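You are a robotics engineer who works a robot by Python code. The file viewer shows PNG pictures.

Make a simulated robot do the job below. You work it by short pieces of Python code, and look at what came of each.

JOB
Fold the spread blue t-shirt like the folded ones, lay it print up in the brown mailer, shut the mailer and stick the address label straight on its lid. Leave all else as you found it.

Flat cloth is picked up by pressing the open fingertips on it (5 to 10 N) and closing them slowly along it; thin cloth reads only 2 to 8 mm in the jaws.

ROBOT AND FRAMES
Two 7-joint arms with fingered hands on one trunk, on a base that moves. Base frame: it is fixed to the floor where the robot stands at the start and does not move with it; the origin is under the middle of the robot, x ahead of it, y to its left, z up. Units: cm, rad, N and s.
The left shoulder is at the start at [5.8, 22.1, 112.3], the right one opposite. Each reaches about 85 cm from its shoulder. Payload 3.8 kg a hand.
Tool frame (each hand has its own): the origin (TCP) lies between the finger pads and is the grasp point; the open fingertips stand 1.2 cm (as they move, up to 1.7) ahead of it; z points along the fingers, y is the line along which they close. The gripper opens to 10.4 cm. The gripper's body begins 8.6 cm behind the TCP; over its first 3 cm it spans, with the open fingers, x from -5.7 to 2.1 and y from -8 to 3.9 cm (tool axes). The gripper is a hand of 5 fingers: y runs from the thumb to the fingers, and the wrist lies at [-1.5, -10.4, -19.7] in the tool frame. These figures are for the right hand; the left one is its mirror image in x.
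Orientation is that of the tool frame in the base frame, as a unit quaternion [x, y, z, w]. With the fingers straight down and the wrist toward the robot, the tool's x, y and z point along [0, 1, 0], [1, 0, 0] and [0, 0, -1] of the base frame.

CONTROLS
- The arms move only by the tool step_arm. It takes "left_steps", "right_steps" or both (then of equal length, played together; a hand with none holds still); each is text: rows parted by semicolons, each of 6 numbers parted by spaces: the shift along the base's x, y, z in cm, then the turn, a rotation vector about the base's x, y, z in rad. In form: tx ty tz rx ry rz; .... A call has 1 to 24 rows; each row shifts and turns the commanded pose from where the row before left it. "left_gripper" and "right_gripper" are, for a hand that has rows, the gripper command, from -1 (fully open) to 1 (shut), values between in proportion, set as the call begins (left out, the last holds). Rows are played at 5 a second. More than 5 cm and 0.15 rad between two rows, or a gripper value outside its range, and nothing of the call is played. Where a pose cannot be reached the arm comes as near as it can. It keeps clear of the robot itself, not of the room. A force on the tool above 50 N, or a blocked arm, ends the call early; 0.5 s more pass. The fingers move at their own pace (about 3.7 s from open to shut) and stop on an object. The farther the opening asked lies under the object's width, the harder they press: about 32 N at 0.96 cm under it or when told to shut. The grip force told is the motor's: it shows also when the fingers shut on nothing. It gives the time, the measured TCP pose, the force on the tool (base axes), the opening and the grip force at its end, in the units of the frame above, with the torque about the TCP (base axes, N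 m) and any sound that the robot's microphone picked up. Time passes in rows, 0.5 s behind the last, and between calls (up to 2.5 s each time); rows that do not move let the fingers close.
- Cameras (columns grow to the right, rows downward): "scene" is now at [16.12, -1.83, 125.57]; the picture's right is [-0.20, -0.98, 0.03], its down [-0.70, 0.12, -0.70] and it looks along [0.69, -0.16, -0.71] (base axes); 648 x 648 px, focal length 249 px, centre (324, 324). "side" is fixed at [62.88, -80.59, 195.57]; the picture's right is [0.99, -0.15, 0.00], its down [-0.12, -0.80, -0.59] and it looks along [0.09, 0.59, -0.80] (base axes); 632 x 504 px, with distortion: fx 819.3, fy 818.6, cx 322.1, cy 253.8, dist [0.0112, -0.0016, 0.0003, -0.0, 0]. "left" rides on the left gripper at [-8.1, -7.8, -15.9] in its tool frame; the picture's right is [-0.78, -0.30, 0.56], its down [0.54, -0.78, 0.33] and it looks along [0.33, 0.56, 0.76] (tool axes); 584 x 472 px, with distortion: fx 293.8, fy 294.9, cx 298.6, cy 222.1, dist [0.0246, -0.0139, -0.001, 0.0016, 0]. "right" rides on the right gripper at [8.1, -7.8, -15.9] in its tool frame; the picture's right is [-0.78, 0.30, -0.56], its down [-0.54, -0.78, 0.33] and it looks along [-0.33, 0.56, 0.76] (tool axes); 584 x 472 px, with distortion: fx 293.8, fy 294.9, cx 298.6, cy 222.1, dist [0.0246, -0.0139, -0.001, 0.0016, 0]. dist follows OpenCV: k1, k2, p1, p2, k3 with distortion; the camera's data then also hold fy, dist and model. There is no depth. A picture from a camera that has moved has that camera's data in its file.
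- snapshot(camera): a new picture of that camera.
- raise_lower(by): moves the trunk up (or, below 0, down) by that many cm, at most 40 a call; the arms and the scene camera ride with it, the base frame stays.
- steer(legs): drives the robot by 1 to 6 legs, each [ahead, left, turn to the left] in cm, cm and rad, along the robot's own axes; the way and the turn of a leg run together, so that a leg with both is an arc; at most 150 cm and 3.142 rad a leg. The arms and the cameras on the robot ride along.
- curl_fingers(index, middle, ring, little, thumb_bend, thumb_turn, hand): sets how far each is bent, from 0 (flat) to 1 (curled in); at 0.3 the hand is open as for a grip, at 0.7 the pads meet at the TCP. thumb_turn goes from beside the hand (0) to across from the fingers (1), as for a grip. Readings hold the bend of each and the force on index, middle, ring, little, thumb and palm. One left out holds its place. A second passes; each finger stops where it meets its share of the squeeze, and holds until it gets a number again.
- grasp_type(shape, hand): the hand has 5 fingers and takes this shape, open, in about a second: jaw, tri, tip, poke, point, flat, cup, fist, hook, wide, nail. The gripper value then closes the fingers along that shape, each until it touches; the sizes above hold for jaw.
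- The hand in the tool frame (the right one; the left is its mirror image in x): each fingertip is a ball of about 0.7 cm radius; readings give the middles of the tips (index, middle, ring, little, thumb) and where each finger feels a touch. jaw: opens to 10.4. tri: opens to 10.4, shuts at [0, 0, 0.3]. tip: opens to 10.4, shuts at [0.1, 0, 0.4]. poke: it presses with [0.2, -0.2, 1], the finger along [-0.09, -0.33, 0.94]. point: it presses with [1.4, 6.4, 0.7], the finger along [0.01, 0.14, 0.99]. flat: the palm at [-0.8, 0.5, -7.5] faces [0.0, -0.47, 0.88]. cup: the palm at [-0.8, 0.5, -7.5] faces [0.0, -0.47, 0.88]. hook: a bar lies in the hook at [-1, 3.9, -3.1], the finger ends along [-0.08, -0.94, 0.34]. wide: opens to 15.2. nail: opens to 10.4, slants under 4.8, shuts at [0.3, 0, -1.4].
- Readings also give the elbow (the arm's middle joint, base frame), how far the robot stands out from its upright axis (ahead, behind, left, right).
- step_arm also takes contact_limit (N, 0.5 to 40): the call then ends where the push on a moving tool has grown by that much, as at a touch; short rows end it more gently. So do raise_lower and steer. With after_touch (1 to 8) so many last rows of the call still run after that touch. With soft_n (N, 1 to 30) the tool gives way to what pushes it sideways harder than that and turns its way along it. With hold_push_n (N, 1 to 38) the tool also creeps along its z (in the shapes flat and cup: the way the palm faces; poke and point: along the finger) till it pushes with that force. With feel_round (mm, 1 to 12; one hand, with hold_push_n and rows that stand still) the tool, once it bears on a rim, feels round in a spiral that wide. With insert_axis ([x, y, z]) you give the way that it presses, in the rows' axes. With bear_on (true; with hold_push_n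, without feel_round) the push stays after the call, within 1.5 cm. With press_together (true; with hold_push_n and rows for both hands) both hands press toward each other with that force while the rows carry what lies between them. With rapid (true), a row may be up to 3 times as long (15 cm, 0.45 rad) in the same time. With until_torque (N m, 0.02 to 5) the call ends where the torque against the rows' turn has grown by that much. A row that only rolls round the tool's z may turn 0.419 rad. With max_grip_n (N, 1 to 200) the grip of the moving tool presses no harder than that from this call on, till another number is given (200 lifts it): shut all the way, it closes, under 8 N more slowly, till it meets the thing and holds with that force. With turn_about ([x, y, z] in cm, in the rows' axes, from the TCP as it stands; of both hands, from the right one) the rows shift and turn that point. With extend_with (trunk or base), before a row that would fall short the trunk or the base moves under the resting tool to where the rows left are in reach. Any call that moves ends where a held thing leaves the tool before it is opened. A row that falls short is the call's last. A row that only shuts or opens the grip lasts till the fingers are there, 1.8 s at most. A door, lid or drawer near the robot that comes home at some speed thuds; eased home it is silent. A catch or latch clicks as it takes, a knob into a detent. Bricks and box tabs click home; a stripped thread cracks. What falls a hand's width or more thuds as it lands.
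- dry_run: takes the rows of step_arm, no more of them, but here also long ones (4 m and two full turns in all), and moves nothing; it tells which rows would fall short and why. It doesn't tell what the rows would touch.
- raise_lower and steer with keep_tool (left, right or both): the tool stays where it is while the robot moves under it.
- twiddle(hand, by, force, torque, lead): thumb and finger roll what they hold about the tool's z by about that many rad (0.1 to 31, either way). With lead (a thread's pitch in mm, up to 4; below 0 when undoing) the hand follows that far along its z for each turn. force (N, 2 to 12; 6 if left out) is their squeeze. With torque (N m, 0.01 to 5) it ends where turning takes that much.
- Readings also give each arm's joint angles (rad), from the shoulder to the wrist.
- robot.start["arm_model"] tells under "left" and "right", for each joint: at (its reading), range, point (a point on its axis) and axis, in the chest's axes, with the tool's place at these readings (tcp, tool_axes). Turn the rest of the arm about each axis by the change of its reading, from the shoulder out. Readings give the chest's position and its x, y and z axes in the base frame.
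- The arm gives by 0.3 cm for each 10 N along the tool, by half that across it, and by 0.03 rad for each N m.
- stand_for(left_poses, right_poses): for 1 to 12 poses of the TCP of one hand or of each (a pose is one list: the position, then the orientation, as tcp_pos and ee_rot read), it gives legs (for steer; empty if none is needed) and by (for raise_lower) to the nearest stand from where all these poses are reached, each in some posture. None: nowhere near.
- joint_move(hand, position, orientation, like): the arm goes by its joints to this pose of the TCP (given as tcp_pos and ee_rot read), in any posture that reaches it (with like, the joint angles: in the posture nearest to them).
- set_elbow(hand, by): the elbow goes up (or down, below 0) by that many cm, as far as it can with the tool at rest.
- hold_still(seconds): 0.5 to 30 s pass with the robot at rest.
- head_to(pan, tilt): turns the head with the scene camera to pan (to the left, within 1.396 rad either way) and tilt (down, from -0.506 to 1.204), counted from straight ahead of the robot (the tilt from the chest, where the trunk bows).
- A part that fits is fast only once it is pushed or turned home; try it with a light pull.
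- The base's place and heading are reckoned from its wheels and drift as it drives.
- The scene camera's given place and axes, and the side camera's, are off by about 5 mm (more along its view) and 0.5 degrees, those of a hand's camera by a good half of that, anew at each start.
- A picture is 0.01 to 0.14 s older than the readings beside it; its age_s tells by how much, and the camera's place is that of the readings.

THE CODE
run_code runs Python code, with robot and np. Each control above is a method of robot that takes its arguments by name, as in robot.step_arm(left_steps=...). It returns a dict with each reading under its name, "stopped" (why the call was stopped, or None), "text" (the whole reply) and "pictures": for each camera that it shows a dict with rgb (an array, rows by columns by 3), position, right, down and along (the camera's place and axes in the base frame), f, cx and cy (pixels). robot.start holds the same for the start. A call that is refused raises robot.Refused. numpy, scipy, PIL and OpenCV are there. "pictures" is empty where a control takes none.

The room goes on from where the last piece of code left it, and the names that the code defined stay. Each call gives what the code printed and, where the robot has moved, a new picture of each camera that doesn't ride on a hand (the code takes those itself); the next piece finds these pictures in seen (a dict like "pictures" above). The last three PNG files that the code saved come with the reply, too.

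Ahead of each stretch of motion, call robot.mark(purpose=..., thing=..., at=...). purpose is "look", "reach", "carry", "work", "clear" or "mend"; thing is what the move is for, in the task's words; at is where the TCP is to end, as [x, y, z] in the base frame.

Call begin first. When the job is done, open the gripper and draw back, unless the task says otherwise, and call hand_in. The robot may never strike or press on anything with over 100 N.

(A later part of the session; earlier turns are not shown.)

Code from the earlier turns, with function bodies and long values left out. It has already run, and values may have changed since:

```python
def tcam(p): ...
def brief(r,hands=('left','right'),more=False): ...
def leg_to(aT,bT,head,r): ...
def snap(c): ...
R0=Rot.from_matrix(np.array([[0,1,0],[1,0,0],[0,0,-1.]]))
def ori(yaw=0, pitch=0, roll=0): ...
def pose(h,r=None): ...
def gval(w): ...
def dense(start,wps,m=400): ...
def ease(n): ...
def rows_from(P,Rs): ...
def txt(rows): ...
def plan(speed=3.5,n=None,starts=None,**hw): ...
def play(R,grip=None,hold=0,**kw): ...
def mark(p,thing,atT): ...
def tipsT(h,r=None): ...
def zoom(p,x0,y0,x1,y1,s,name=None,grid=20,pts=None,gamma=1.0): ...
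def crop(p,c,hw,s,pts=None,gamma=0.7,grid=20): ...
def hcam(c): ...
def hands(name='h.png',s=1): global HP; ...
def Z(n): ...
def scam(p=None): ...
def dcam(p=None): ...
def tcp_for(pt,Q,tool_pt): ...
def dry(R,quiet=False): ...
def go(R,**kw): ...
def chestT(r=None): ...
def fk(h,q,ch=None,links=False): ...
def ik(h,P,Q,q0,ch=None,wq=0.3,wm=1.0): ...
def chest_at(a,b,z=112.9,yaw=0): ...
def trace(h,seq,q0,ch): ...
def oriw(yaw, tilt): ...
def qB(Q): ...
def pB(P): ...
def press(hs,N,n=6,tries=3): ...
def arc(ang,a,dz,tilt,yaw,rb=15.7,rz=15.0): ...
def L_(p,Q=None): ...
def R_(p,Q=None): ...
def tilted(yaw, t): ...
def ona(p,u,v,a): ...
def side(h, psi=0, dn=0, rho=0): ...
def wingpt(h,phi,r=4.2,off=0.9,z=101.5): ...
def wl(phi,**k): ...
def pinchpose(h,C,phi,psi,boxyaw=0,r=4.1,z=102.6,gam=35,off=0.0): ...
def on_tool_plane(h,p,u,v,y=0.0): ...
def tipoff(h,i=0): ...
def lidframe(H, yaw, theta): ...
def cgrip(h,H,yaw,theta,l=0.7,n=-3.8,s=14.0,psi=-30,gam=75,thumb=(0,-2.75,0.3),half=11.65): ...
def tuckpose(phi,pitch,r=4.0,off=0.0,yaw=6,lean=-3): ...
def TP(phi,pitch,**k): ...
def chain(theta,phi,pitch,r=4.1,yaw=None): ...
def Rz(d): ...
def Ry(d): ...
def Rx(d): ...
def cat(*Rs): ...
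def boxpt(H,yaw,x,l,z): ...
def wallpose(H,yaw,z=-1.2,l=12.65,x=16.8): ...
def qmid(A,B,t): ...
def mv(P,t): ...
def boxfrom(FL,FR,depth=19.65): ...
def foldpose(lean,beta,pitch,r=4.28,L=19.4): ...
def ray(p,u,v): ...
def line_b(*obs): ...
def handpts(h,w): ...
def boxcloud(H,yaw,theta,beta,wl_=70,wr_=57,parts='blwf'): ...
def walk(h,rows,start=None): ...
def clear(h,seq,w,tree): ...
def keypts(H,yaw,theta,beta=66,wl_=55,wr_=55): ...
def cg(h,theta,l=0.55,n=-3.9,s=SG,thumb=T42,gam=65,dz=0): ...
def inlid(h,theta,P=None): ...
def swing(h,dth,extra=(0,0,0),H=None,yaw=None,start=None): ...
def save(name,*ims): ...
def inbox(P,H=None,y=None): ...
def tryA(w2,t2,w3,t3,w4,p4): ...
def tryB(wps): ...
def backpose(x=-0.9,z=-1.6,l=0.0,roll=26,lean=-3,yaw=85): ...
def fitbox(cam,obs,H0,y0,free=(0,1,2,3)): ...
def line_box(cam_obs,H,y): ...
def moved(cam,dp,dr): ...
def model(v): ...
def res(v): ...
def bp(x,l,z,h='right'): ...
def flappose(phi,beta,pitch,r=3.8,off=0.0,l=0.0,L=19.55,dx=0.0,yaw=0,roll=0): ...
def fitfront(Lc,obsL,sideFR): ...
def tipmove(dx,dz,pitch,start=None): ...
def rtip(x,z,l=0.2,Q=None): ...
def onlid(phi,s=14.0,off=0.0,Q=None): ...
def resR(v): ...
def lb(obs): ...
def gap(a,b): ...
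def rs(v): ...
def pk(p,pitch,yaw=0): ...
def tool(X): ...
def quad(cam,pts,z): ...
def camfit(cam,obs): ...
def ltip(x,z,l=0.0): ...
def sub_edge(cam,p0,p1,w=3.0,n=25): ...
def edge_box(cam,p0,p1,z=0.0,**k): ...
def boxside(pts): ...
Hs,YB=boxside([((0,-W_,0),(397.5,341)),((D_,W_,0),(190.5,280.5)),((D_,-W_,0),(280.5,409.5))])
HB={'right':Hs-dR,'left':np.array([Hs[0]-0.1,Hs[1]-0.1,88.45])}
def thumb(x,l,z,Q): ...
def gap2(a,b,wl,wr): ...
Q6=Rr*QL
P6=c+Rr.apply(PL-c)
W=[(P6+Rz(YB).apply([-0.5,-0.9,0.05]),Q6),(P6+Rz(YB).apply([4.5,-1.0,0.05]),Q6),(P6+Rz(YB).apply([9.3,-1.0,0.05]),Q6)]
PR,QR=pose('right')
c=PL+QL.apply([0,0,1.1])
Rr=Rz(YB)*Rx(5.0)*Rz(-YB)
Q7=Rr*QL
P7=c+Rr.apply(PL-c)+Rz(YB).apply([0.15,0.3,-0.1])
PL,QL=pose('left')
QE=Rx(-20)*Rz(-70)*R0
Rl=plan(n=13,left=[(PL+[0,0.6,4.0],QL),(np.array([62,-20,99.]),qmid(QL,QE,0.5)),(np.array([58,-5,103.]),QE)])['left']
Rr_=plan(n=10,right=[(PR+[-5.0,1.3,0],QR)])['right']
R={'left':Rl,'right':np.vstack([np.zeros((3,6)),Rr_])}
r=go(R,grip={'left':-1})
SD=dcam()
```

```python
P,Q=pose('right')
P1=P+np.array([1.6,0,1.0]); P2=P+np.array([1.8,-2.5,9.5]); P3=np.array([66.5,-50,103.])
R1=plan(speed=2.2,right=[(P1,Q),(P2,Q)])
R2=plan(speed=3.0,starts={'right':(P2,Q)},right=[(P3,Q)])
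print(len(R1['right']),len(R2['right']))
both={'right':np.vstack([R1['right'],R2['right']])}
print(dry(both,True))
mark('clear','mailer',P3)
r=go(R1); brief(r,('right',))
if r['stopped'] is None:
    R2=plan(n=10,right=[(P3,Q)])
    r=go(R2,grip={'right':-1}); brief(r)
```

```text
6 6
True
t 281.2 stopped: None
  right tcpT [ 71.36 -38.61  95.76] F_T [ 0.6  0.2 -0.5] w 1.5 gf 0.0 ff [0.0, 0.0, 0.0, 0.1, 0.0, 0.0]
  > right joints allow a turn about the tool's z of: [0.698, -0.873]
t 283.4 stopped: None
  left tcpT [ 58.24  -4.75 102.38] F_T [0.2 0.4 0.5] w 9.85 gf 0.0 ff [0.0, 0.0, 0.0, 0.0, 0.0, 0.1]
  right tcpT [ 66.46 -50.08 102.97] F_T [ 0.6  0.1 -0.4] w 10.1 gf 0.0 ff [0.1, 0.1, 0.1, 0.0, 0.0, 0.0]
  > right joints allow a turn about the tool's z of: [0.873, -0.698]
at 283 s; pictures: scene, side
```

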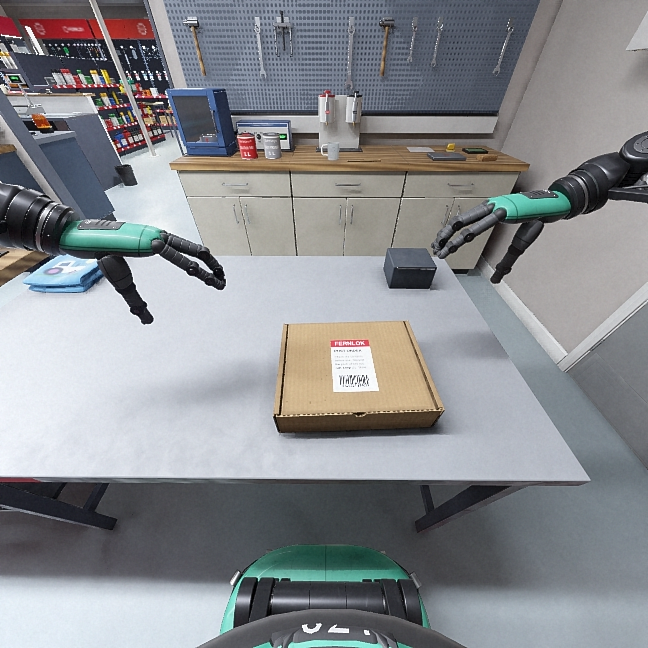

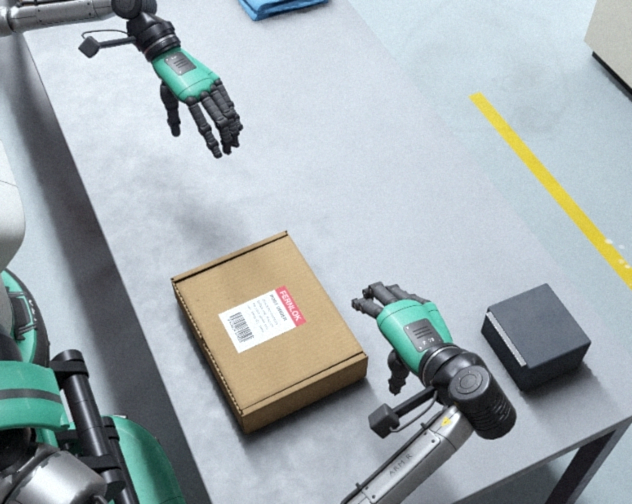

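```python
from PIL import Image
s=robot.snapshot(camera='scene')['pictures']['scene']['rgb']
d=robot.snapshot(camera='side')['pictures']['side']['rgb']
Image.fromarray(np.asarray(s,dtype=np.uint8)[300:450,255:465]).resize((1050,750),Image.LANCZOS).save('final_scene.png')
Image.fromarray(np.asarray(d,dtype=np.uint8)[215:445,155:385]).resize((920,920),Image.LANCZOS).save('final_side.png')
```

```text
at 283 s; pictures: final_scene.png, final_side.png
```

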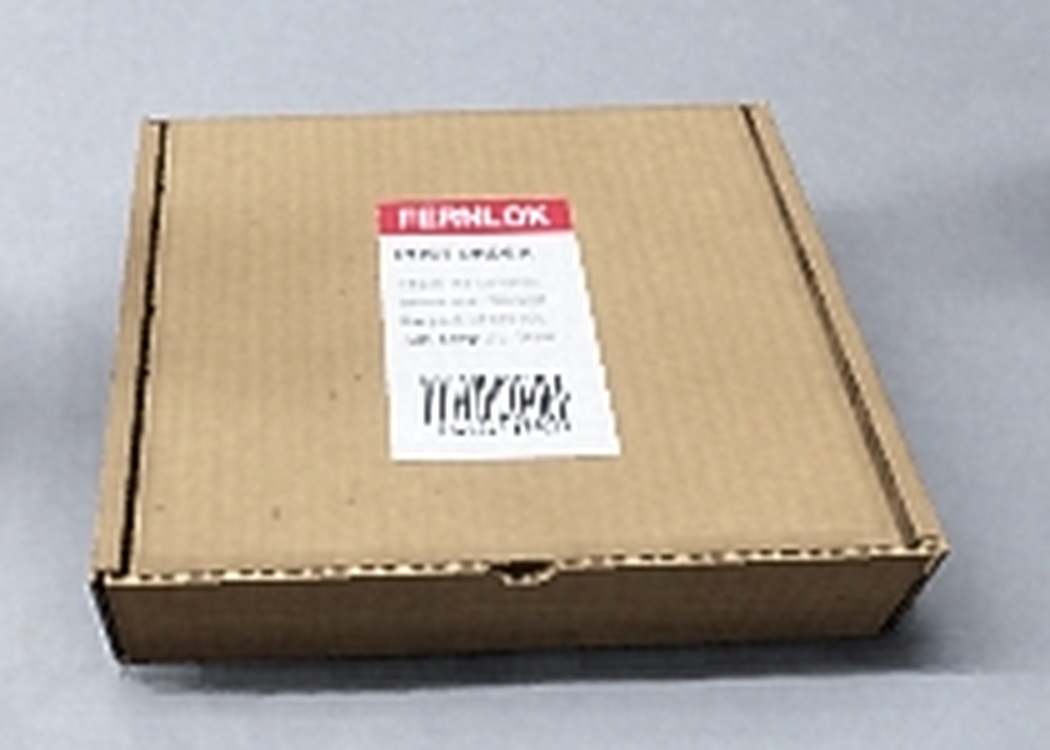

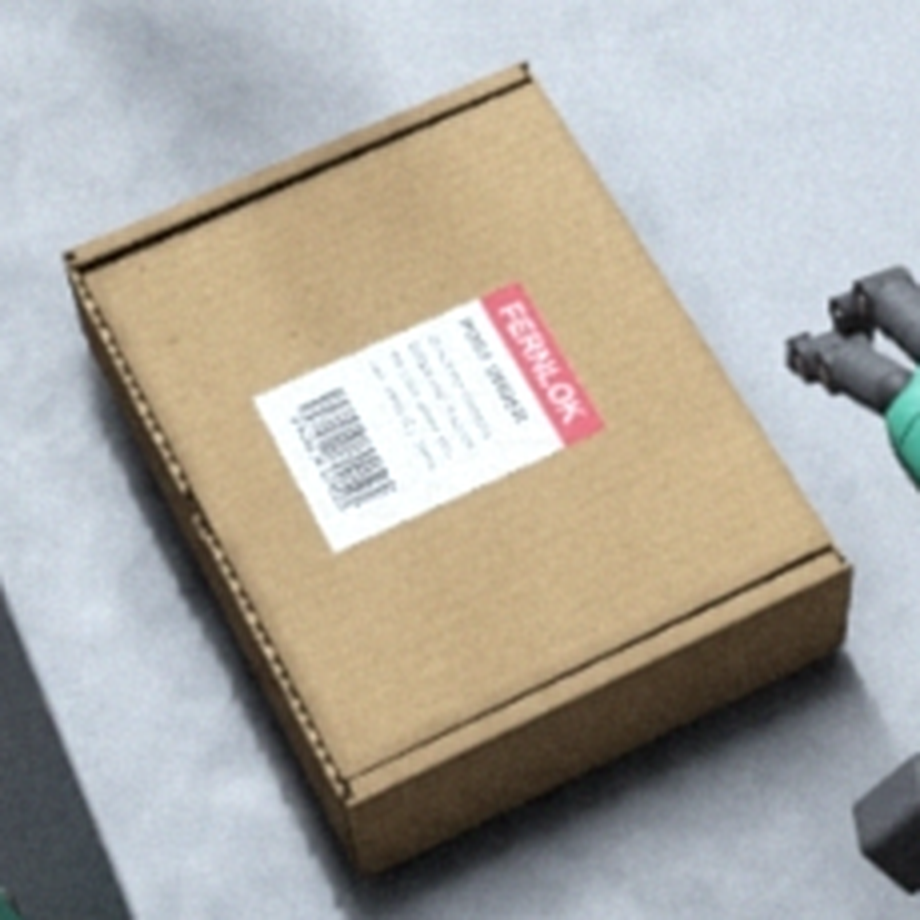

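Request:
hand_in()

```text
Handed in.
```

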